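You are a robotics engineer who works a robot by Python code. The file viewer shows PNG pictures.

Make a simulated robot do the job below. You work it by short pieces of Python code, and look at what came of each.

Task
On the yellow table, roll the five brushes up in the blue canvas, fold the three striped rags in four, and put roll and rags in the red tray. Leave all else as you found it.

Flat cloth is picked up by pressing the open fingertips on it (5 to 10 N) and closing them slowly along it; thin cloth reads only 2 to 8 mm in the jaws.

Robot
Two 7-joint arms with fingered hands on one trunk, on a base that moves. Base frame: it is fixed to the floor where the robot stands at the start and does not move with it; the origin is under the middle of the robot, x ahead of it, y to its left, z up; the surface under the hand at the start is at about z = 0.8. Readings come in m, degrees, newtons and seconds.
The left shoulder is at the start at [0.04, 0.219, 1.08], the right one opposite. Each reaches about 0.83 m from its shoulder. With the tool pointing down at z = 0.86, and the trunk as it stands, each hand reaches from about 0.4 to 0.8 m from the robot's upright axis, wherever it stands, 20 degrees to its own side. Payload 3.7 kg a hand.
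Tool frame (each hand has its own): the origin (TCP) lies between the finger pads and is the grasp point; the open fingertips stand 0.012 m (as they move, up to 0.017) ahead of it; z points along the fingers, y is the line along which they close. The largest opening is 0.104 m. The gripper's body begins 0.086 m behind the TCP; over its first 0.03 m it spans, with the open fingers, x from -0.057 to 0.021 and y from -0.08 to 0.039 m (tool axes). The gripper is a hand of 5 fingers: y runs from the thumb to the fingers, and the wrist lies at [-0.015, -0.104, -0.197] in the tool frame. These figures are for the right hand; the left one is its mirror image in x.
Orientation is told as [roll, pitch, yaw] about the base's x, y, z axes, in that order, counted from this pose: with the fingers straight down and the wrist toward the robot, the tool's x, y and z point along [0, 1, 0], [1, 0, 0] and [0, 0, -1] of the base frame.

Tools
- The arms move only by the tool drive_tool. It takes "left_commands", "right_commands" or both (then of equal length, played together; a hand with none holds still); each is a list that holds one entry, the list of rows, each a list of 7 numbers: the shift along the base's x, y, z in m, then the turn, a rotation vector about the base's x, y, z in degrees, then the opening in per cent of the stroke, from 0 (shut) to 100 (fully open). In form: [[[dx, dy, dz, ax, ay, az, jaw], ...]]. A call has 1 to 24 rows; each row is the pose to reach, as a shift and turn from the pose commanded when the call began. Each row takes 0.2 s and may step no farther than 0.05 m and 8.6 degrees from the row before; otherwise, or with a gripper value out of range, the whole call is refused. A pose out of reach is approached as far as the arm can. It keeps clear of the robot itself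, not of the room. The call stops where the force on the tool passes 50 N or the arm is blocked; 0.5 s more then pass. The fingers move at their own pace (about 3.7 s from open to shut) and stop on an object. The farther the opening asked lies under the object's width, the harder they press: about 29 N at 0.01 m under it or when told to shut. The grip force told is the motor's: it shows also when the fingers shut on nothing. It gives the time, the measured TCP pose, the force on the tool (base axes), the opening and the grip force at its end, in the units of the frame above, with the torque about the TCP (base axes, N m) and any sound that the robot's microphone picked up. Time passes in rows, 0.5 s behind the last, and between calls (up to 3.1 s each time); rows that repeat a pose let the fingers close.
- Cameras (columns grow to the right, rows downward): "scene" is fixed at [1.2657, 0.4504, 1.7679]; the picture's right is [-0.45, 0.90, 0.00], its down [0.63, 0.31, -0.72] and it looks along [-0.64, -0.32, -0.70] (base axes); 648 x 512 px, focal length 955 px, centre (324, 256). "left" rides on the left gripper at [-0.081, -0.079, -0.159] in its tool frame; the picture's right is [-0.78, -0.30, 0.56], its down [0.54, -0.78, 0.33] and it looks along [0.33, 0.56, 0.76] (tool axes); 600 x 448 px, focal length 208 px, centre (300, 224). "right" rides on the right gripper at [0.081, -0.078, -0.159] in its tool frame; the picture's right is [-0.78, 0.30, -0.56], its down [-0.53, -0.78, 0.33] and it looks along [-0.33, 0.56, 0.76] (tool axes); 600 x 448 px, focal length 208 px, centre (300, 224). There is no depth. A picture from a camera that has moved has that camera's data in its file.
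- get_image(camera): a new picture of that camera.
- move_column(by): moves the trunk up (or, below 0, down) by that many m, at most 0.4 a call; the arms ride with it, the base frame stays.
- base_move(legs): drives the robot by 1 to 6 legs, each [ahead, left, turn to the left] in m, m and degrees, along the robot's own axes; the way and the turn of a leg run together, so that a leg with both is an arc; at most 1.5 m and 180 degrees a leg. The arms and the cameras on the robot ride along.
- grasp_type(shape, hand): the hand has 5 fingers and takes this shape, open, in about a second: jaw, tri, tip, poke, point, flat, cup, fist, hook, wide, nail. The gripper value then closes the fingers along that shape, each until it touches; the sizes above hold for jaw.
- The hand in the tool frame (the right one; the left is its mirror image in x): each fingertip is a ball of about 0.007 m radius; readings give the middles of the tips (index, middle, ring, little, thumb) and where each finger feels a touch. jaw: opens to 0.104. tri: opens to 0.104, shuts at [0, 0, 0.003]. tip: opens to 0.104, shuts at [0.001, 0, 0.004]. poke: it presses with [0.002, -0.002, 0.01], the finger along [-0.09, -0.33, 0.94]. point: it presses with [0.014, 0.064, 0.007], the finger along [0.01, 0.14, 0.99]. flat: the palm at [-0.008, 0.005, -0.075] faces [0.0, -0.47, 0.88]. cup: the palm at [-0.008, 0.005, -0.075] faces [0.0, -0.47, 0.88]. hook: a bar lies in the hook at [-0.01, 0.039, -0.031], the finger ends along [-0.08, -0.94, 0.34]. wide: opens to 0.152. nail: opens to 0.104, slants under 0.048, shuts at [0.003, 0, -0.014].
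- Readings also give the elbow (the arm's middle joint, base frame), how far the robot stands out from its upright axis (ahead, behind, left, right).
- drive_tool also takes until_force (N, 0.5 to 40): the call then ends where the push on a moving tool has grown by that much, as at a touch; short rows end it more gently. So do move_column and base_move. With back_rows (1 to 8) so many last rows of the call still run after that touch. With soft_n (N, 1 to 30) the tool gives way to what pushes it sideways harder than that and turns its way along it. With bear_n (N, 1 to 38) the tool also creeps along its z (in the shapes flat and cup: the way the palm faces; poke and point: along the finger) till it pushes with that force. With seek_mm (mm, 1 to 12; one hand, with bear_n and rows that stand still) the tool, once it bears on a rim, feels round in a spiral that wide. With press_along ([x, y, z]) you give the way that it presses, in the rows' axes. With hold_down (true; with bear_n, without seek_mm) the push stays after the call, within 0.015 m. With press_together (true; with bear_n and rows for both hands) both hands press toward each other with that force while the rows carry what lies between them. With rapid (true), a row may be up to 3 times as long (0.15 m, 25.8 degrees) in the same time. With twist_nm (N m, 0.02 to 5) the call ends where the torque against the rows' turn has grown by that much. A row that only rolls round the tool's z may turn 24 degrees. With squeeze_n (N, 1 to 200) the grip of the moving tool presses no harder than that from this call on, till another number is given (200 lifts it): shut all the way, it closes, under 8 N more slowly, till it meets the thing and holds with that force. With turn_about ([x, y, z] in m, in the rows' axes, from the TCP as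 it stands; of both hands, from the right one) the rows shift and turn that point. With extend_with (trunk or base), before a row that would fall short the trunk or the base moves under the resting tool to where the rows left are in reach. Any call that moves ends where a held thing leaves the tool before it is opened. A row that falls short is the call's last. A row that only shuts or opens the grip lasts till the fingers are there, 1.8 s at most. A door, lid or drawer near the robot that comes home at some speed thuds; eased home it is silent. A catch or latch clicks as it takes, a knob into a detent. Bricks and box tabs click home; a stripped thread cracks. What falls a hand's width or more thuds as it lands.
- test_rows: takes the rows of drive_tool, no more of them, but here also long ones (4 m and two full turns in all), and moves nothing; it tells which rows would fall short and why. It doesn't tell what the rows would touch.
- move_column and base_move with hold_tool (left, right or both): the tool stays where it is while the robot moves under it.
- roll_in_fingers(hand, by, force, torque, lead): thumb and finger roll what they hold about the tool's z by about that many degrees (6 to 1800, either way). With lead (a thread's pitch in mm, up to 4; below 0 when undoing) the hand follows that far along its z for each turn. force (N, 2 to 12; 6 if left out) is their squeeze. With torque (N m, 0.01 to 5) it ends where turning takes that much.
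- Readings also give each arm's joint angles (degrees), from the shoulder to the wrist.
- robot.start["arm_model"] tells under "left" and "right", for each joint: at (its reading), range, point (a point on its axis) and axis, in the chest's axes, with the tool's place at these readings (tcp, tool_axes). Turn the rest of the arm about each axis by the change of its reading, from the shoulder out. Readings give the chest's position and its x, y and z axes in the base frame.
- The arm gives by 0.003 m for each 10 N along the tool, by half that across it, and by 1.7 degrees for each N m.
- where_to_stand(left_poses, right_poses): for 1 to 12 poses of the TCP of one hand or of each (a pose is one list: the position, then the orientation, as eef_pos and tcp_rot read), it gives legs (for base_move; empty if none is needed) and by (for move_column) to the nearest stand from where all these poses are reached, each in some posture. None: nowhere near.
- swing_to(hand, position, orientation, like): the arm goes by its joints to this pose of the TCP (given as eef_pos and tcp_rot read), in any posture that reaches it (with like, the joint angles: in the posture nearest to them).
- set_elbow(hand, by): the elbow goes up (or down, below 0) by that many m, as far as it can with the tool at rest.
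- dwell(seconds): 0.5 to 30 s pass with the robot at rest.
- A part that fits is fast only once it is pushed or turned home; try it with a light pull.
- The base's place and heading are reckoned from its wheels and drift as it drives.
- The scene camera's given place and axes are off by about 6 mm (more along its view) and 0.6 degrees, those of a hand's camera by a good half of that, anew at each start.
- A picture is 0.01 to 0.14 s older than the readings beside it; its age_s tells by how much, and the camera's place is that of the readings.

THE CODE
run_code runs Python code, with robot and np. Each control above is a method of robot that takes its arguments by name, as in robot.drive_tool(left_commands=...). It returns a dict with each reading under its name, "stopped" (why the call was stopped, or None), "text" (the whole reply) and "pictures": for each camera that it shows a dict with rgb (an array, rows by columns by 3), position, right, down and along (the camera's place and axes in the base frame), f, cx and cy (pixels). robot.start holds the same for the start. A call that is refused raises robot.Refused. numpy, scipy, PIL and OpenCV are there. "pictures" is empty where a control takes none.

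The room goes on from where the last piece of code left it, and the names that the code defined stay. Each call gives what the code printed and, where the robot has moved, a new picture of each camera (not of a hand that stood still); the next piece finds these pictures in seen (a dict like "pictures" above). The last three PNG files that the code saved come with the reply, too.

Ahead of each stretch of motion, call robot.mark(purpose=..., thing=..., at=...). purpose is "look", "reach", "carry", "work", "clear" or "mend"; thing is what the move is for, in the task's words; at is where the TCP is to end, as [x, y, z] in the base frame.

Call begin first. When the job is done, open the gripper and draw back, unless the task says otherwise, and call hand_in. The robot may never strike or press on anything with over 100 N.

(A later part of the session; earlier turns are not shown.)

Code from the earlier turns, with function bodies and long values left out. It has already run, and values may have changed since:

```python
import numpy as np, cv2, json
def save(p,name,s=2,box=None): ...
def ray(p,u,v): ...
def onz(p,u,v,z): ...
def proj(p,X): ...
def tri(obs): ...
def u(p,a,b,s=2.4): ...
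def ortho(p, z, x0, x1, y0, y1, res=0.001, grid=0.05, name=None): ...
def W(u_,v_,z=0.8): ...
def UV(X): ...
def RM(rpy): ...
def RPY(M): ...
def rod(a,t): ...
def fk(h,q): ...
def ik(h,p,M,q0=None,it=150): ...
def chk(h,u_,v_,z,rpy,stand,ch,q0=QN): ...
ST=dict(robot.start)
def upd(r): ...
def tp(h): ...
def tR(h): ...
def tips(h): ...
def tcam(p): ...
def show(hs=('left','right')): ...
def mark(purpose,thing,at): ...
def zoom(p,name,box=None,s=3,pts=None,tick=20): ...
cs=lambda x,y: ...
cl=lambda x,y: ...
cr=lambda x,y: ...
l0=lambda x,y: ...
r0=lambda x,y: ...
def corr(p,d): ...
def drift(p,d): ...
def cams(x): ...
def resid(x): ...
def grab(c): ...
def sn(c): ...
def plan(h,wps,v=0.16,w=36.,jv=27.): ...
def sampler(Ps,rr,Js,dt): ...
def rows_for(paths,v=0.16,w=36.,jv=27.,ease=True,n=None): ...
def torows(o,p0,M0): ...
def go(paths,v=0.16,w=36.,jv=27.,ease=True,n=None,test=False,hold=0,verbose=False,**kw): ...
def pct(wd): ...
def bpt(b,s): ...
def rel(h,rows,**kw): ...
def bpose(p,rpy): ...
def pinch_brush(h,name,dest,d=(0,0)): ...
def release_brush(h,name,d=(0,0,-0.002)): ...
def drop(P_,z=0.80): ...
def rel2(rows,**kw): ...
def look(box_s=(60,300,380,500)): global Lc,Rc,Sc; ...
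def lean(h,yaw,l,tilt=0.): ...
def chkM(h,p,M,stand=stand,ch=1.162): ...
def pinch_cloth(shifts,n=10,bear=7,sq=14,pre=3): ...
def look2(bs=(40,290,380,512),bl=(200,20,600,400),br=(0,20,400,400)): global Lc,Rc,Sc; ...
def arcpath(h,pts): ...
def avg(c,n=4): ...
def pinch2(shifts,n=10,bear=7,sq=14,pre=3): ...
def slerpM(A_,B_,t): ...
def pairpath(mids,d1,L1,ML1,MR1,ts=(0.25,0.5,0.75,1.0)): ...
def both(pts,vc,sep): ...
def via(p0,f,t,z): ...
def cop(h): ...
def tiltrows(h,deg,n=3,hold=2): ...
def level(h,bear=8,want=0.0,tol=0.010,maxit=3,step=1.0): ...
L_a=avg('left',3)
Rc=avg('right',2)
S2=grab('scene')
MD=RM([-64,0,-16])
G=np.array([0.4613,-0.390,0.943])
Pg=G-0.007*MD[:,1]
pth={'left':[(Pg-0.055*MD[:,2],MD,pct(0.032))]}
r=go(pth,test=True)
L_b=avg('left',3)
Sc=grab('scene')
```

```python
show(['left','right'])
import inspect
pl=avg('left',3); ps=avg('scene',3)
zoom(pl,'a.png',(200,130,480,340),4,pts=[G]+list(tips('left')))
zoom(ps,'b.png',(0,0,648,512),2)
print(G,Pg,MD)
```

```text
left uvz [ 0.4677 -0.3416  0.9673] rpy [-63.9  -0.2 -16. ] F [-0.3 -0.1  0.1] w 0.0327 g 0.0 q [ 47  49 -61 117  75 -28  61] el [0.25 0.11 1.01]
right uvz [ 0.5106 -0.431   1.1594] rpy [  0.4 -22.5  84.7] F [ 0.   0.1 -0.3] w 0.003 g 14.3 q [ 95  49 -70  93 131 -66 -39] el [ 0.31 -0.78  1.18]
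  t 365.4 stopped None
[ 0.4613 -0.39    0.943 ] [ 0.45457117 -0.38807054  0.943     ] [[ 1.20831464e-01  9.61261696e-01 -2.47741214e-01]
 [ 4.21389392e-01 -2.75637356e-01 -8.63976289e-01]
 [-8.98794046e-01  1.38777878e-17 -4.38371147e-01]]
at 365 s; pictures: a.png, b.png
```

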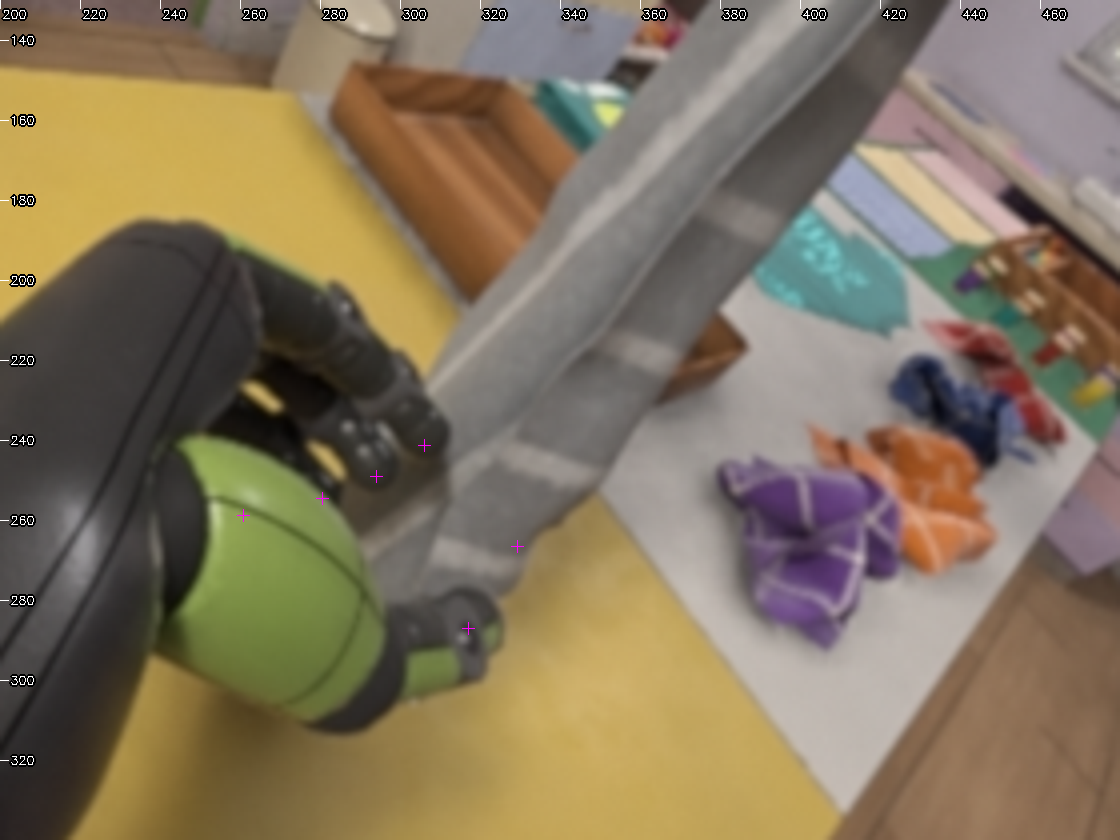

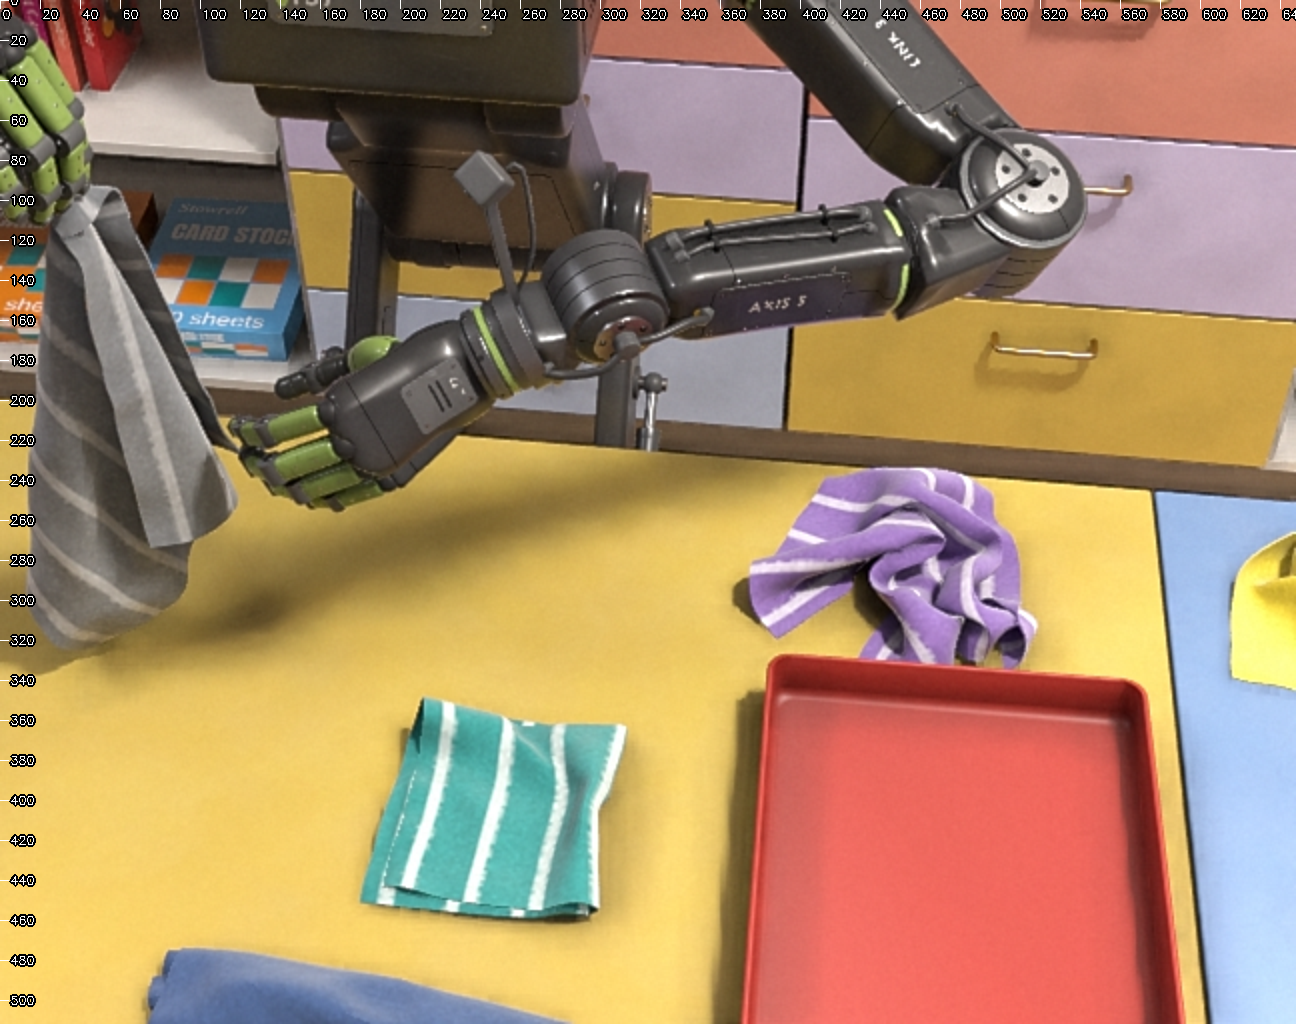

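```python
for nm,a,b in [('s1',(378.5,255.5),(308,266)),('s2',(397,236),(325,243)),('s3',(421,211),(349,215)),('c',(374,265.5),(304,278))]:
    X,res=tri([(L_a,*a),(pl,*b)])
    print(nm,X,res,'tool',((X-Pg)@MD).round(4))
print(L_a['position'],pl['position'])
print(((tips('left')-tp('left'))@tR('left')).round(4))
zoom(L_a,'a.png',(280,130,560,340),4,pts=[G])
zoom(ps,'b.png',(0,80,200,330),5,pts=[G]+list(tips('left')))
```

```text
s1 [ 0.4743 -0.3727  0.9314] [0.0006 0.0006] tool [ 0.0193  0.0147 -0.0131]
s2 [ 0.4781 -0.3737  0.9726] [0.0009 0.0009] tool [-0.0177  0.0187 -0.0312]
s3 [ 0.4804 -0.3746  1.0158] [0.0001 0.0001] tool [-0.0566  0.0211 -0.05  ]
c [ 0.4669 -0.3697  0.9173] [0.0004 0.0004] tool [ 0.0323  0.0068 -0.0077]
[ 0.39868451 -0.14123473  1.12583883] [ 0.42136091 -0.20941984  1.11280329]
[[-0.0054  0.0227  0.0037]
 [ 0.0109  0.0229  0.004 ]
 [ 0.0265  0.0242  0.0007]
 [ 0.0439  0.0257 -0.0115]
 [-0.     -0.0245  0.0027]]
at 365 s; pictures: a.png, b.png
```

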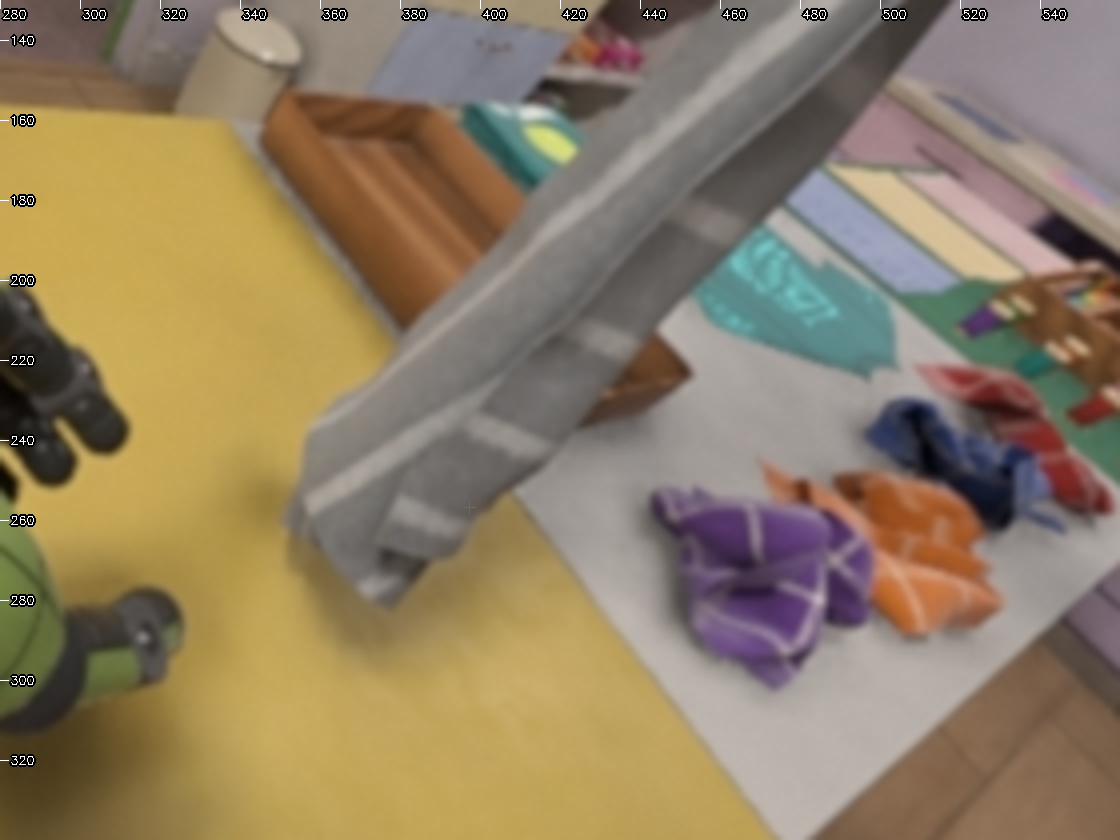

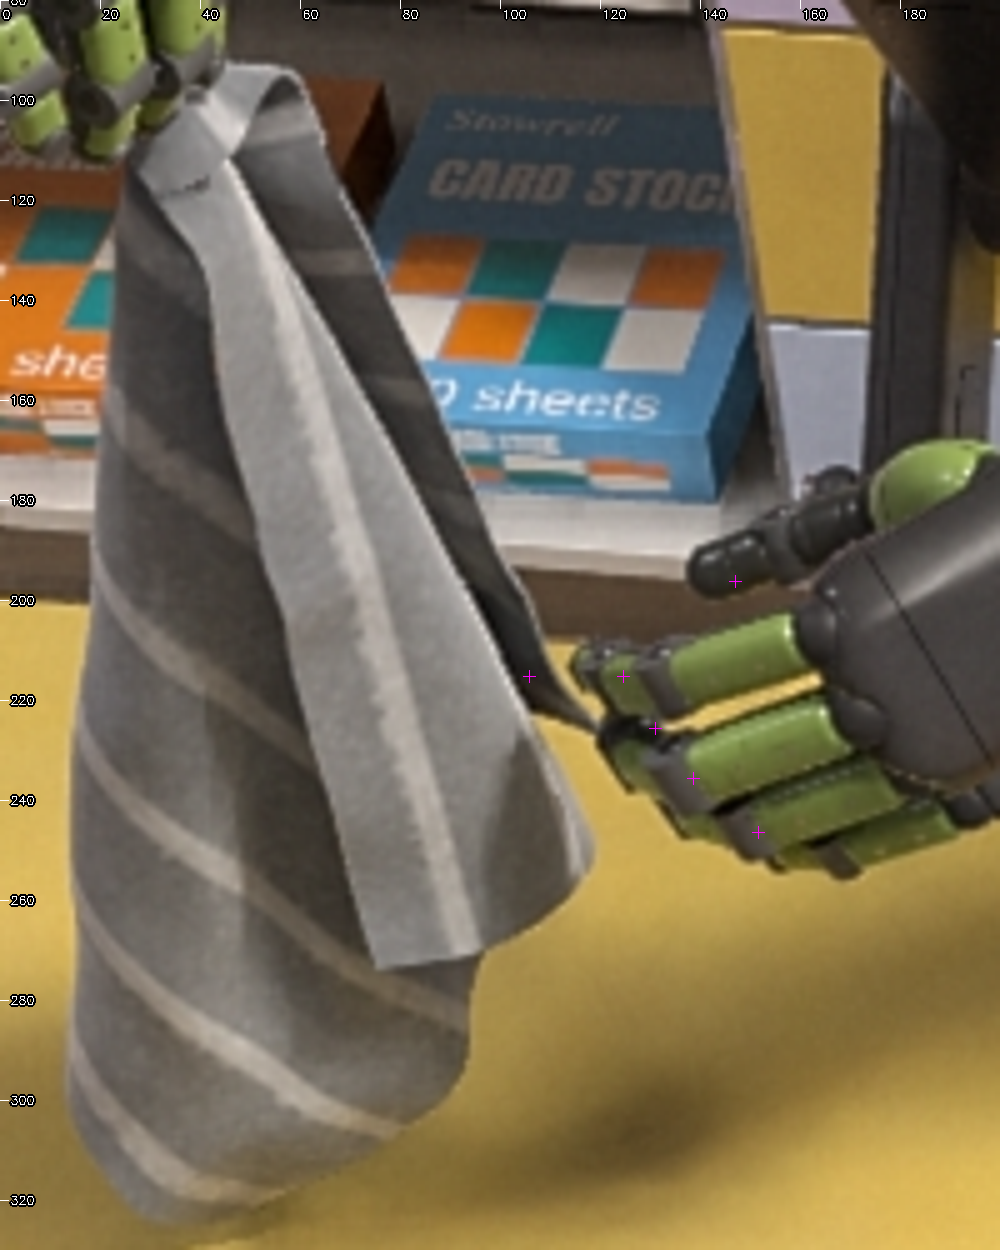

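```python
Pg2=Pg-0.008*MD[:,2]+0.003*MD[:,1]
mark('reach','grey striped rag, second corner',Pg2)
r=go({'left':[(Pg2,MD,None)]},v=0.06)
show(['left','right'])
pl=avg('left',3); ps=avg('scene',3)
zoom(pl,'a.png',(220,170,420,320),5,pts=list(tips('left')))
zoom(ps,'b.png',(0,80,200,330),5,pts=list(tips('left')))
```

```text
left uvz [ 0.4602 -0.3825  0.9458] rpy [-63.8  -0.2 -16. ] F [-0.1 -0.1  0.4] w 0.0327 g 0.1 q [ 43  41 -62 116  62 -30  69] el [0.26 0.08 0.98]
right uvz [ 0.5108 -0.4312  1.1593] rpy [  0.4 -22.5  84.7] F [ 0.   0.  -0.3] w 0.003 g 14.2 q [ 95  49 -70  93 131 -66 -39] el [ 0.31 -0.78  1.18]
  t 366.8 stopped None
at 367 s; pictures: scene, left, a.png, b.png
```

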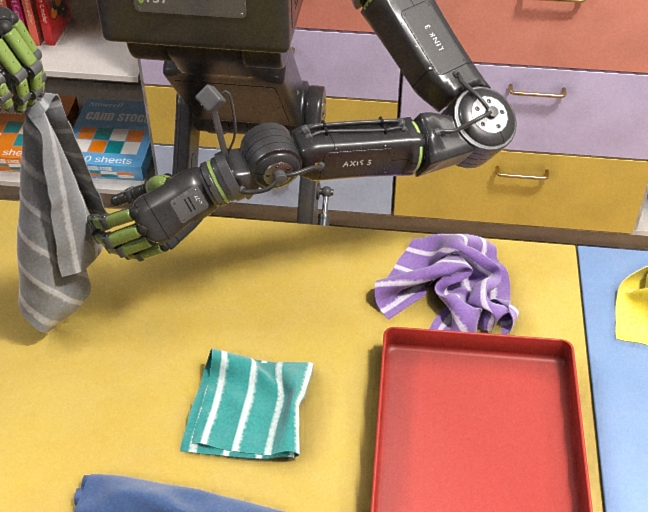

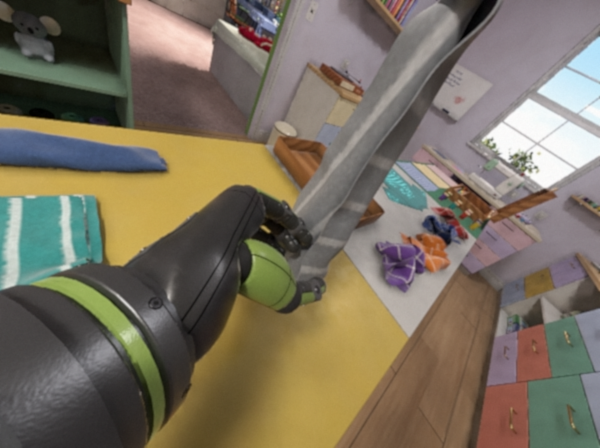

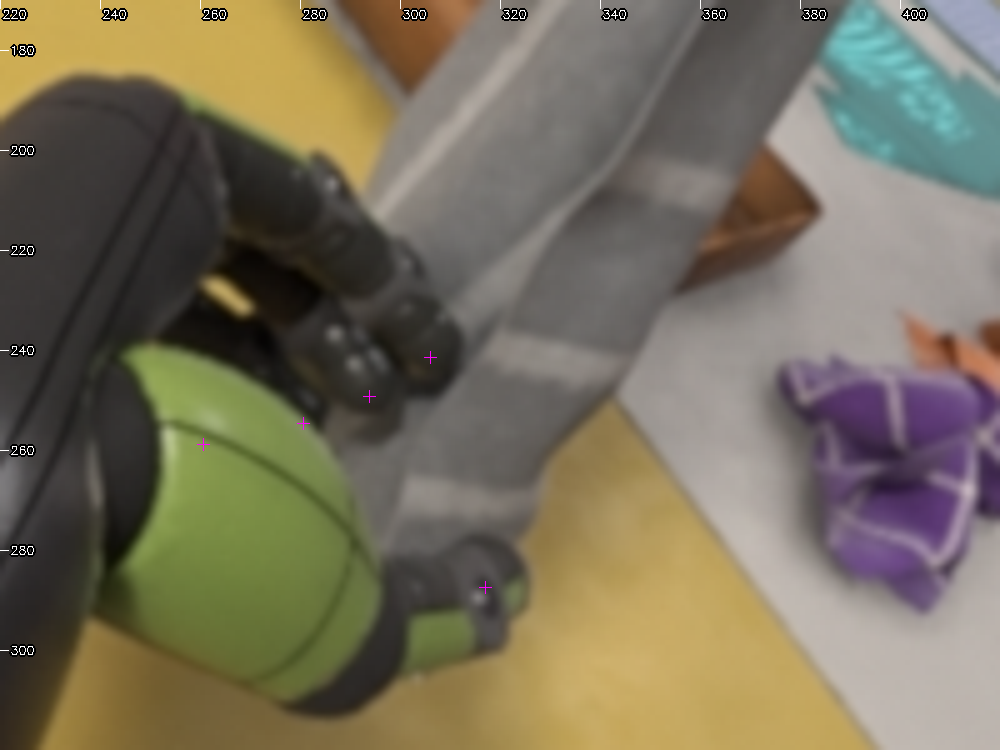

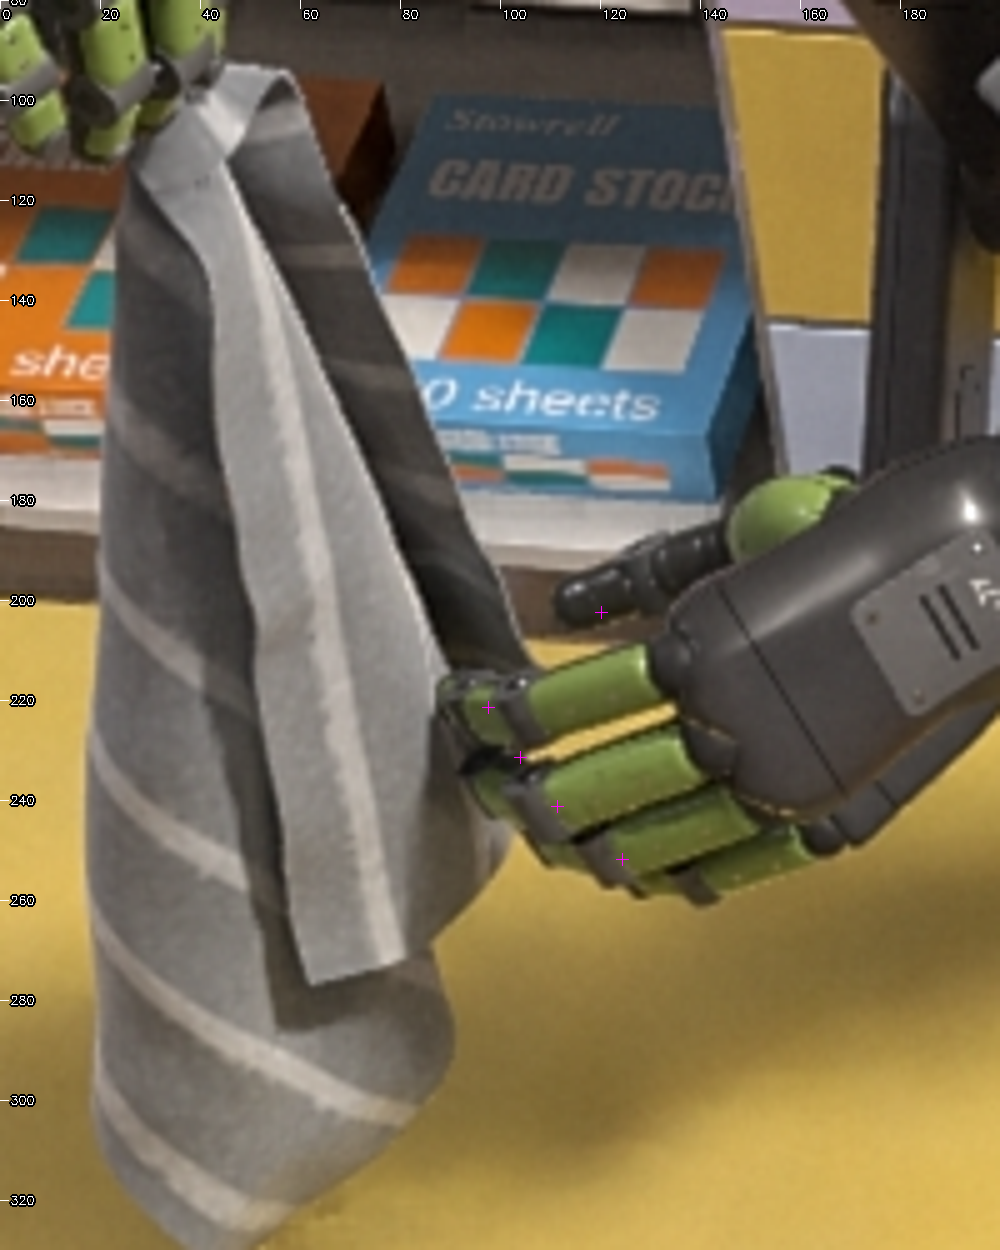

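```python
def edge_in_tool(h,p,pix,ps,a,b,off=(0,0)):
    o,da=ray(ps,a[0]+off[0],a[1]+off[1]);_,db=ray(ps,b[0]+off[0],b[1]+off[1]);n=np.cross(da,db)
    out=[]
    for x,y in pix:
        o2,d=ray(p,x,y);X=o2+d*((o-o2)@n)/(d@n);out.append(X);print((x,y),X.round(4),'tool',((X-tp(h))@tR(h)).round(4))
    print('spacing',np.linalg.norm(np.diff(out,axis=0),axis=1).round(4));return out
E=edge_in_tool('left',pl,[(300,268.5),(316,238),(343,205)],ps,(87,168),(105,209),(4,2))
zoom(ps,'b.png',(70,150,150,260),10,pts=list(tips('left')),tick=10)
```

```text
(300, 268.5) [ 0.4613 -0.3814  0.9339] tool [0.0113 0.0007 0.0041]
(316, 238) [ 0.4701 -0.3832  0.9729] tool [-0.0233  0.0097 -0.0138]
(343, 205) [ 0.473  -0.3885  1.0119] tool [-0.0603  0.0141 -0.0271]
spacing [0.04   0.0395]
at 367 s; pictures: b.png
```

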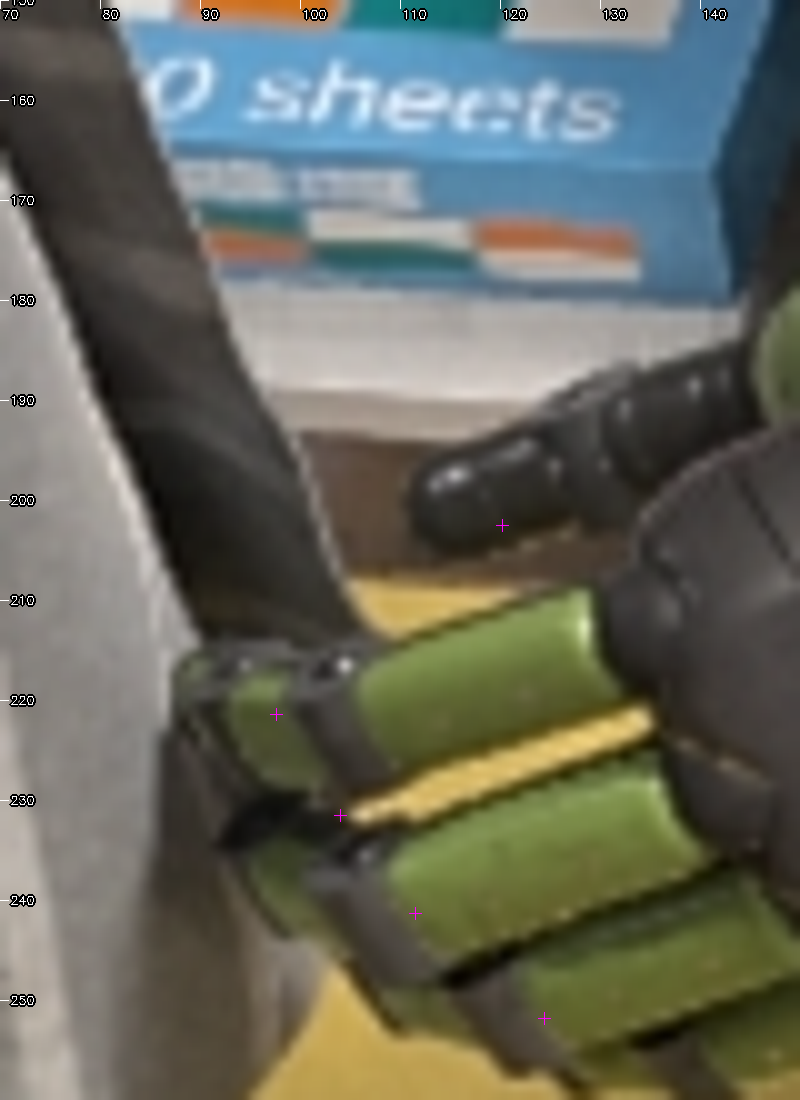

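```python
p0=tp('left');y_,z_=MD[:,1],MD[:,2]
Pg3=p0-0.007*y_+0.014*z_
mark('reach','grey striped rag, second corner',Pg3)
r=go({'left':[(p0-0.006*y_+0.002*z_,MD,pct(0.022)),(Pg3,MD,pct(0.020))]},n=6)
show(['left','right'])
pl=avg('left',3); ps=avg('scene',3)
zoom(pl,'a.png',(220,170,420,320),5,pts=list(tips('left')))
zoom(ps,'b.png',(0,80,200,330),5,pts=list(tips('left')))
```

```text
left uvz [ 0.4494 -0.3922  0.9402] rpy [-64.2   0.1 -16. ] F [-0.2 -0.   0.5] w 0.0205 g 0.1 q [ 41  40 -61 117  57 -30  71] el [0.26 0.07 0.97]
right uvz [ 0.5108 -0.4314  1.1593] rpy [  0.4 -22.5  84.7] F [-0.   0.2 -0.3] w 0.003 g 14.1 q [ 95  49 -70  93 131 -66 -39] el [ 0.31 -0.78  1.18]
  t 369.1 stopped None
at 370 s; pictures: scene, left, a.png, b.png
```

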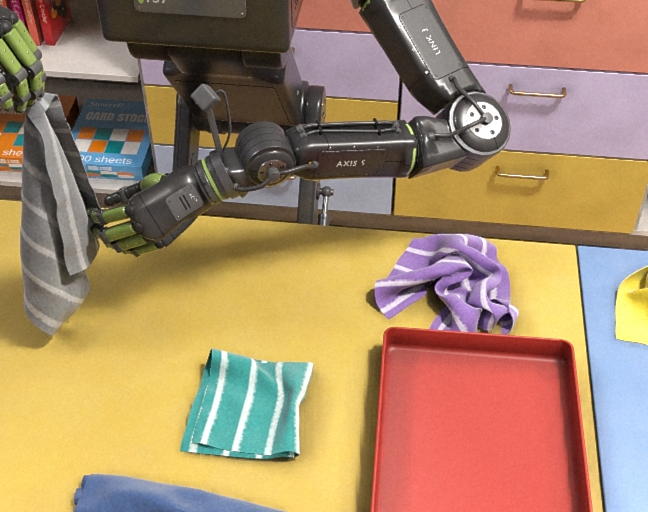

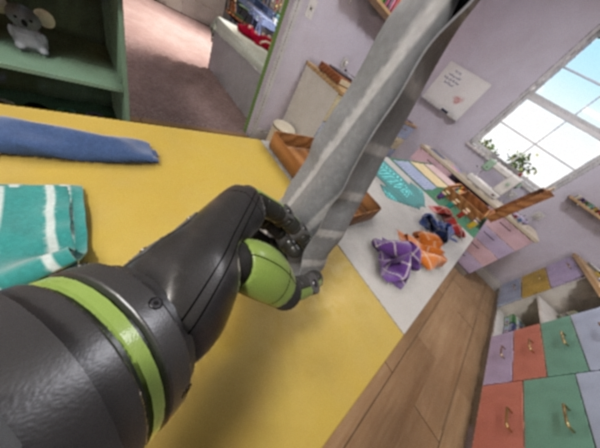

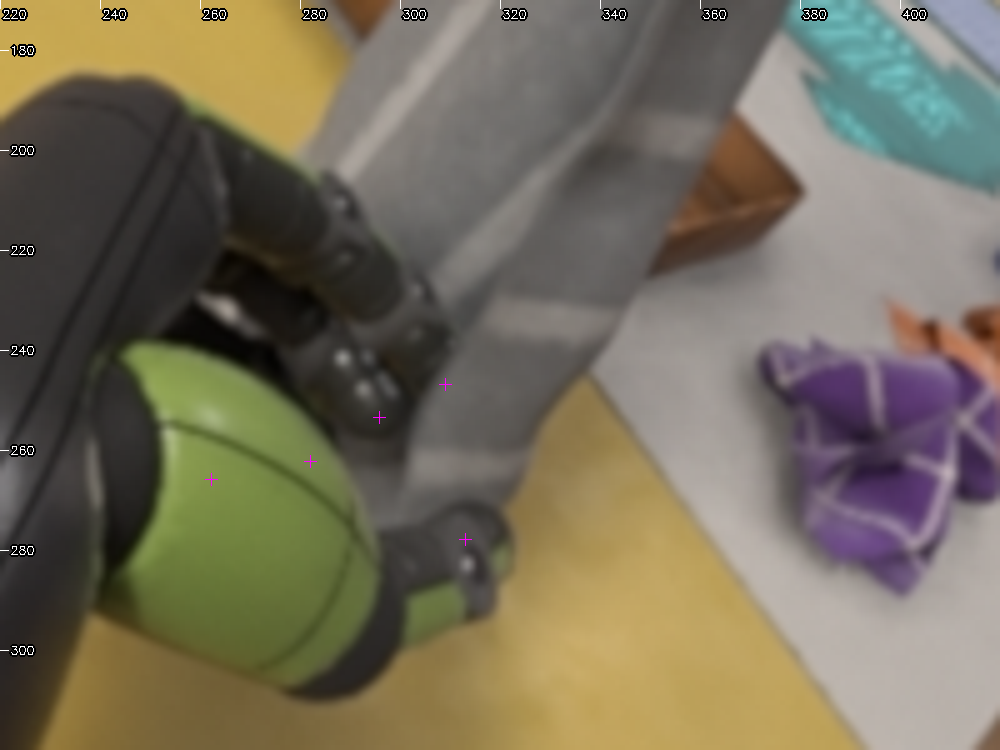

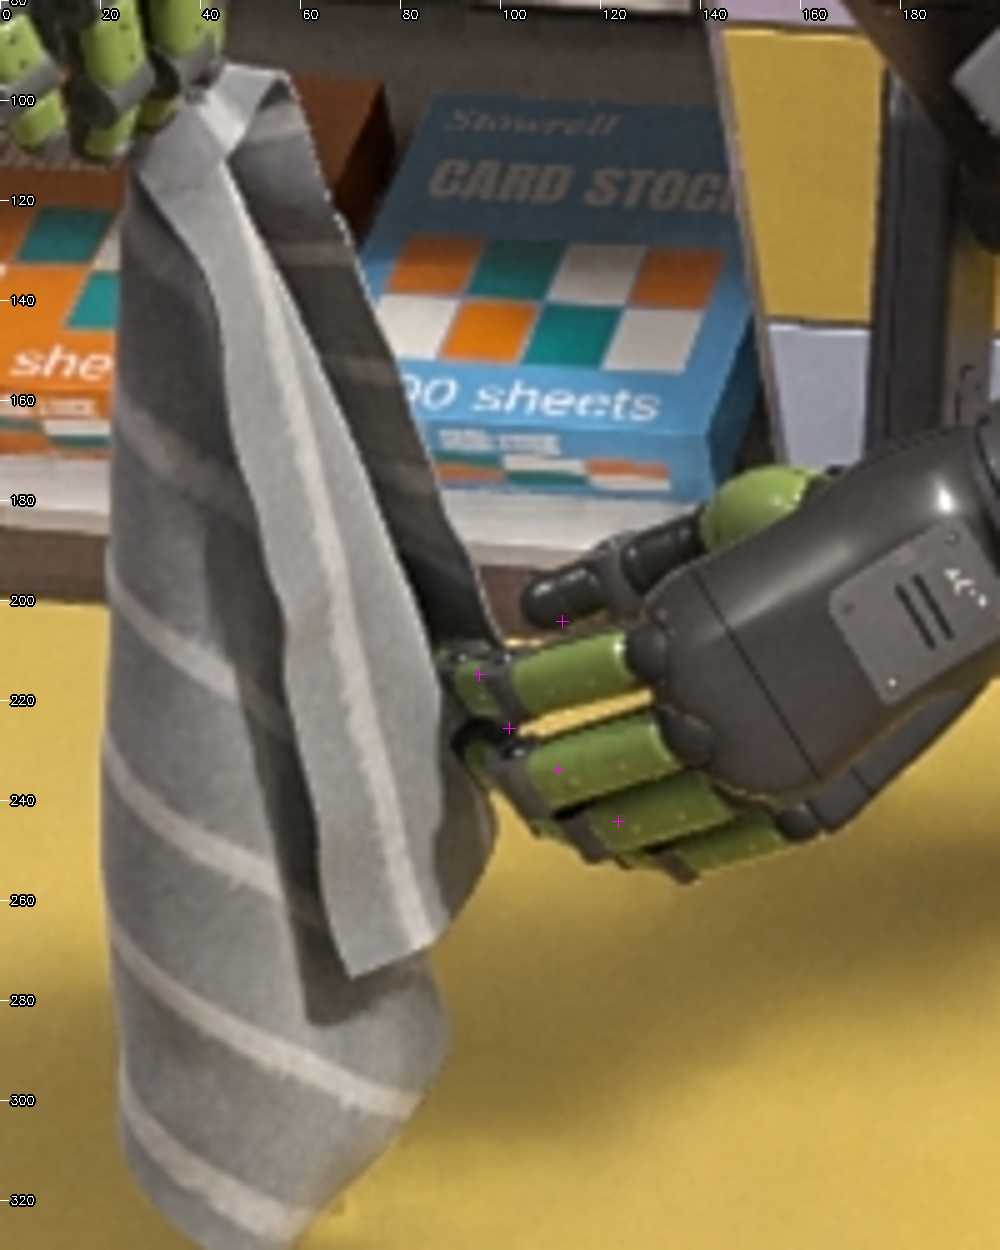

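```python
E=edge_in_tool('left',pl,[(301,264),(316,233),(343,196)],ps,(83,160),(99,206),(4,2))
print(ST.keys())
print(ST.get('left_touch'), r['text'])
```

```text
(301, 264) [ 0.4538 -0.3933  0.9305] tool [0.0087 0.0046 0.0041]
(316, 233) [ 0.4628 -0.3926  0.9706] tool [-0.026   0.0129 -0.0162]
(343, 196) [ 0.4665 -0.395   1.0128] tool [-0.0645  0.0171 -0.0334]
spacing [0.041  0.0425]
dict_keys(['stopped', 'text', 't', 'left_eef_pos', 'left_tcp_rot', 'left_contact_force', 'left_ft_torque', 'left_width', 'left_grip_force', 'left_shape', 'left_fingertips', 'left_joint angles', 'left_elbow', 'right_eef_pos', 'right_tcp_rot', 'right_contact_force', 'right_ft_torque', 'right_width', 'right_grip_force', 'right_shape', 'right_fingertips', 'right_joint angles', 'right_elbow', 'trunk travel left (down, up)', 'robot x, y, heading', 'stands out', 'chest position', 'chest axes', 'pictures', 'arm_model', "left joints allow a turn about the tool's z of", 'left_touch', 'stopped in row 7 (left hand)', "right joints allow a turn about the tool's z of", 'right_touch', 'stopped in row 7 (right hand)', 'stopped in row 6 (right hand)', 'left_mean force', 'right_mean force', 'stopped in row 16 (left hand)', 'stopped in row 5 (right hand)', 'stopped in row 9 (right hand)'])
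[[-0.0103, 0.0079, 0.0102], None, None, None, None] t: 369.1
left_eef_pos: [0.5538, -0.2216, 0.9402]
left_tcp_rot: [-64.2, 0.1, 3.3]
left_contact_force: [-0.2, -0.1, 0.5]
left_ft_torque: [0.07, 0.03, 0.04]
left_width: 0.0205
left_grip_force: 0.1
left_shape: jaw
left_fingertips: [[-0.0062, 0.016, 0.004], [0.0105, 0.0177, 0.0041], [0.0266, 0.0152, -0.0004], [0.0435, 0.0175, -0.012], [0.0003, -0.0149, 0.002]]
left_joint angles: [41.0, 39.5, -61.0, 117.3, 57.3, -30.5, 71.4]
left_elbow: [0.2219, 0.1519, 0.9731]
right_eef_pos: [0.6247, -0.2383, 1.1593]
right_tcp_rot: [0.4, -22.5, 104.0]
right_contact_force: [-0.1, 0.2, -0.3]
right_ft_torque: [0.02, -0.02, -0.03]
right_width: 0.003
right_grip_force: 14.1
right_shape: jaw
right_fingertips: [[0.0059, 0.0084, 0.0041], [-0.0116, 0.0056, 0.0035], [-0.0275, 0.0041, -0.0007], [-0.0436, 0.0053, -0.0117], [-0.0002, -0.0028, 0.0007]]
right_joint angles: [94.7, 48.7, -69.8, 93.1, 131.1, -65.6, -39.0]
right_elbow: [0.5491, -0.6371, 1.1848]
left joints allow a turn about the tool's z of: [10.0, -140.0]
trunk travel left (down, up): [-0.397, 0.074]
robot x, y, heading: [0.1542, -0.3026, 19.4]
stands out: [0.53, 0.34, 0.48, 0.52]
chest position: [0.1568, -0.3038, 1.1596]
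chest axes: [[0.9434, 0.3317, -0.0021], [-0.3317, 0.9434, 0.0005], [0.0022, 0.0002, 1.0]]
at 370 s; pictures: none, as the robot has not moved
```

```python
p0=tp('left');hh=np.array([z_[0],z_[1],0]);hh/=np.linalg.norm(hh)
Pg4=p0+0.004*hh+0.002*y_+np.array([0,0,0.0])
mark('reach','grey striped rag, second corner',Pg4)
r=go({'left':[(p0+np.array([0,0,0.02])+0.001*y_,MD,None),(Pg4,MD,None)]},n=7)
show(['left','right'])
pl=avg('left',3); ps=avg('scene',3)
zoom(pl,'a.png',(220,170,420,320),5,pts=list(tips('left')))
zoom(ps,'b.png',(0,80,200,330),5,pts=list(tips('left')))
```

```text
left uvz [ 0.4503 -0.3963  0.94  ] rpy [-64.3   0.1 -16. ] F [-0.3  0.2  0.4] w 0.0219 g 0.0 q [ 42  39 -62 117  56 -30  73] el [0.26 0.07 0.97]
right uvz [ 0.5108 -0.4313  1.1593] rpy [  0.4 -22.5  84.7] F [-0.2  0.2 -0.3] w 0.003 g 14.0 q [ 95  49 -70  93 131 -66 -39] el [ 0.31 -0.78  1.18]
  t 371.7 stopped None
at 372 s; pictures: scene, left, a.png, b.png
```

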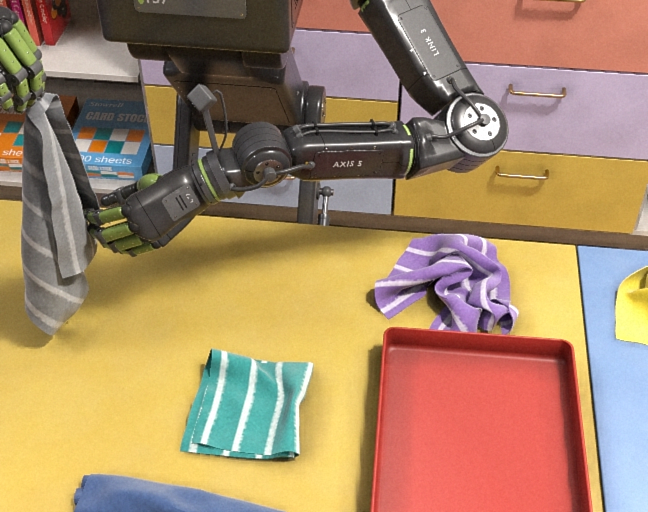

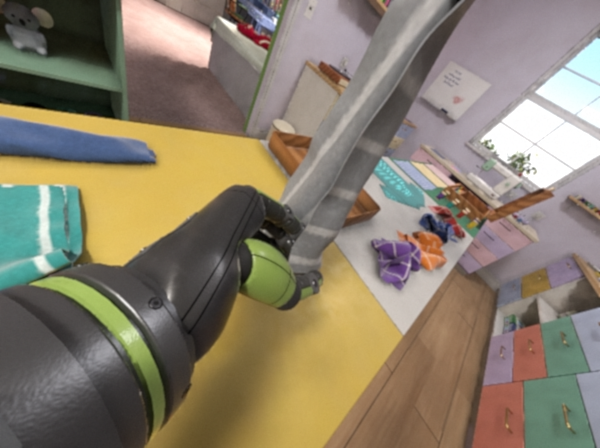

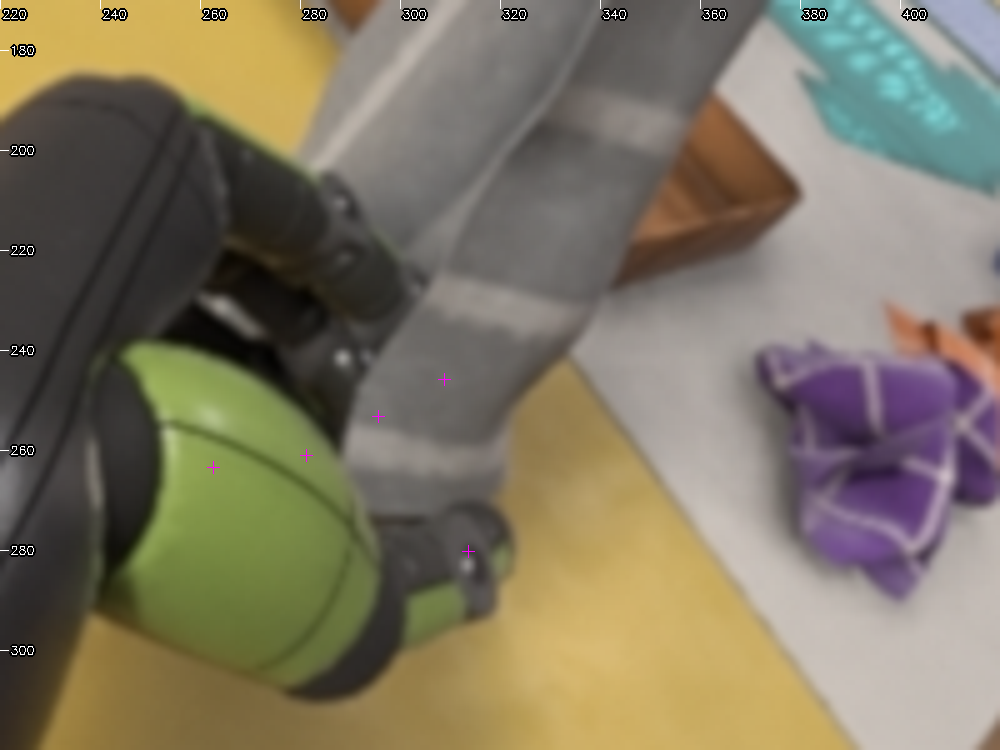

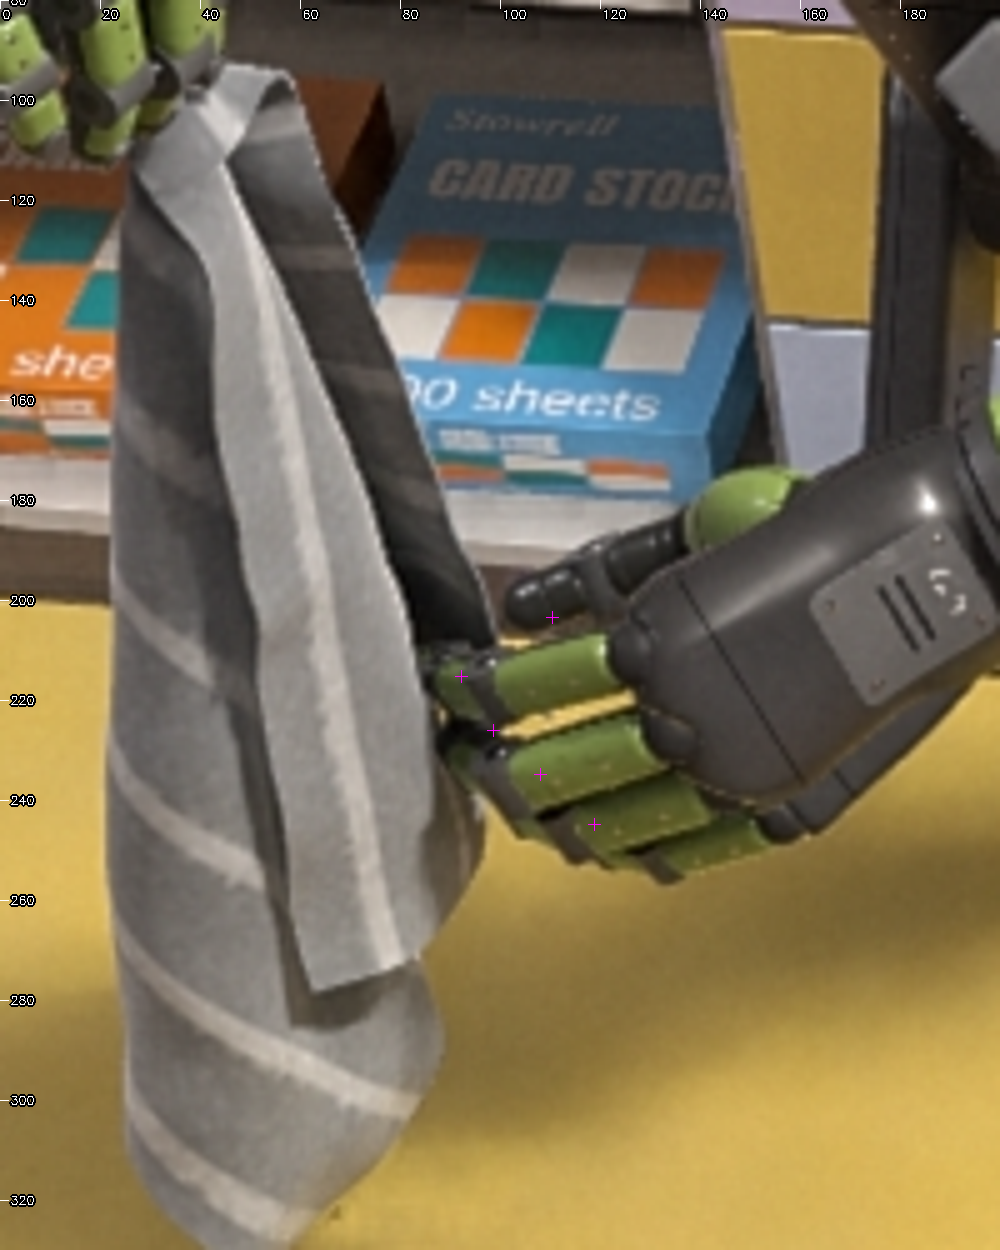

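```python
p0=tp('left')
mark('reach','grey striped rag, second corner',p0+0.004*y_+0.003*z_)
r=go({'left':[(p0+0.004*y_+0.003*z_,MD,0)]},n=5,hold=2,squeeze_n=14)
show(['left','right']);print(ST['left_fingertips'])
pl=avg('left',3); ps=avg('scene',3)
zoom(pl,'a.png',(220,170,420,320),5,pts=list(tips('left')))
zoom(ps,'b.png',(0,80,200,330),5,pts=list(tips('left')))
print(np.linalg.norm(tp('left')-tp('right')))
```

```text
left uvz [ 0.4528 -0.4004  0.9384] rpy [-63.8   0.1 -16. ] F [ 0.1 -0.1  0.4] w 0.0 g 14.5 q [ 42  38 -62 116  56 -31  73] el [0.27 0.06 0.97]
right uvz [ 0.5108 -0.4314  1.1593] rpy [  0.4 -22.5  84.7] F [-0.2  0.1 -0.3] w 0.003 g 14.4 q [ 95  49 -70  93 131 -66 -39] el [ 0.31 -0.78  1.18]
  t 374.1 stopped None
[[-0.0068, 0.0062, 0.0054], [0.0114, 0.0011, 0.0038], [0.0285, -0.0007, 0.0005], [0.0432, 0.0014, -0.0114], [0.0008, -0.0066, 0.0043]]
0.23048605163870547
at 374 s; pictures: scene, left, a.png, b.png
```

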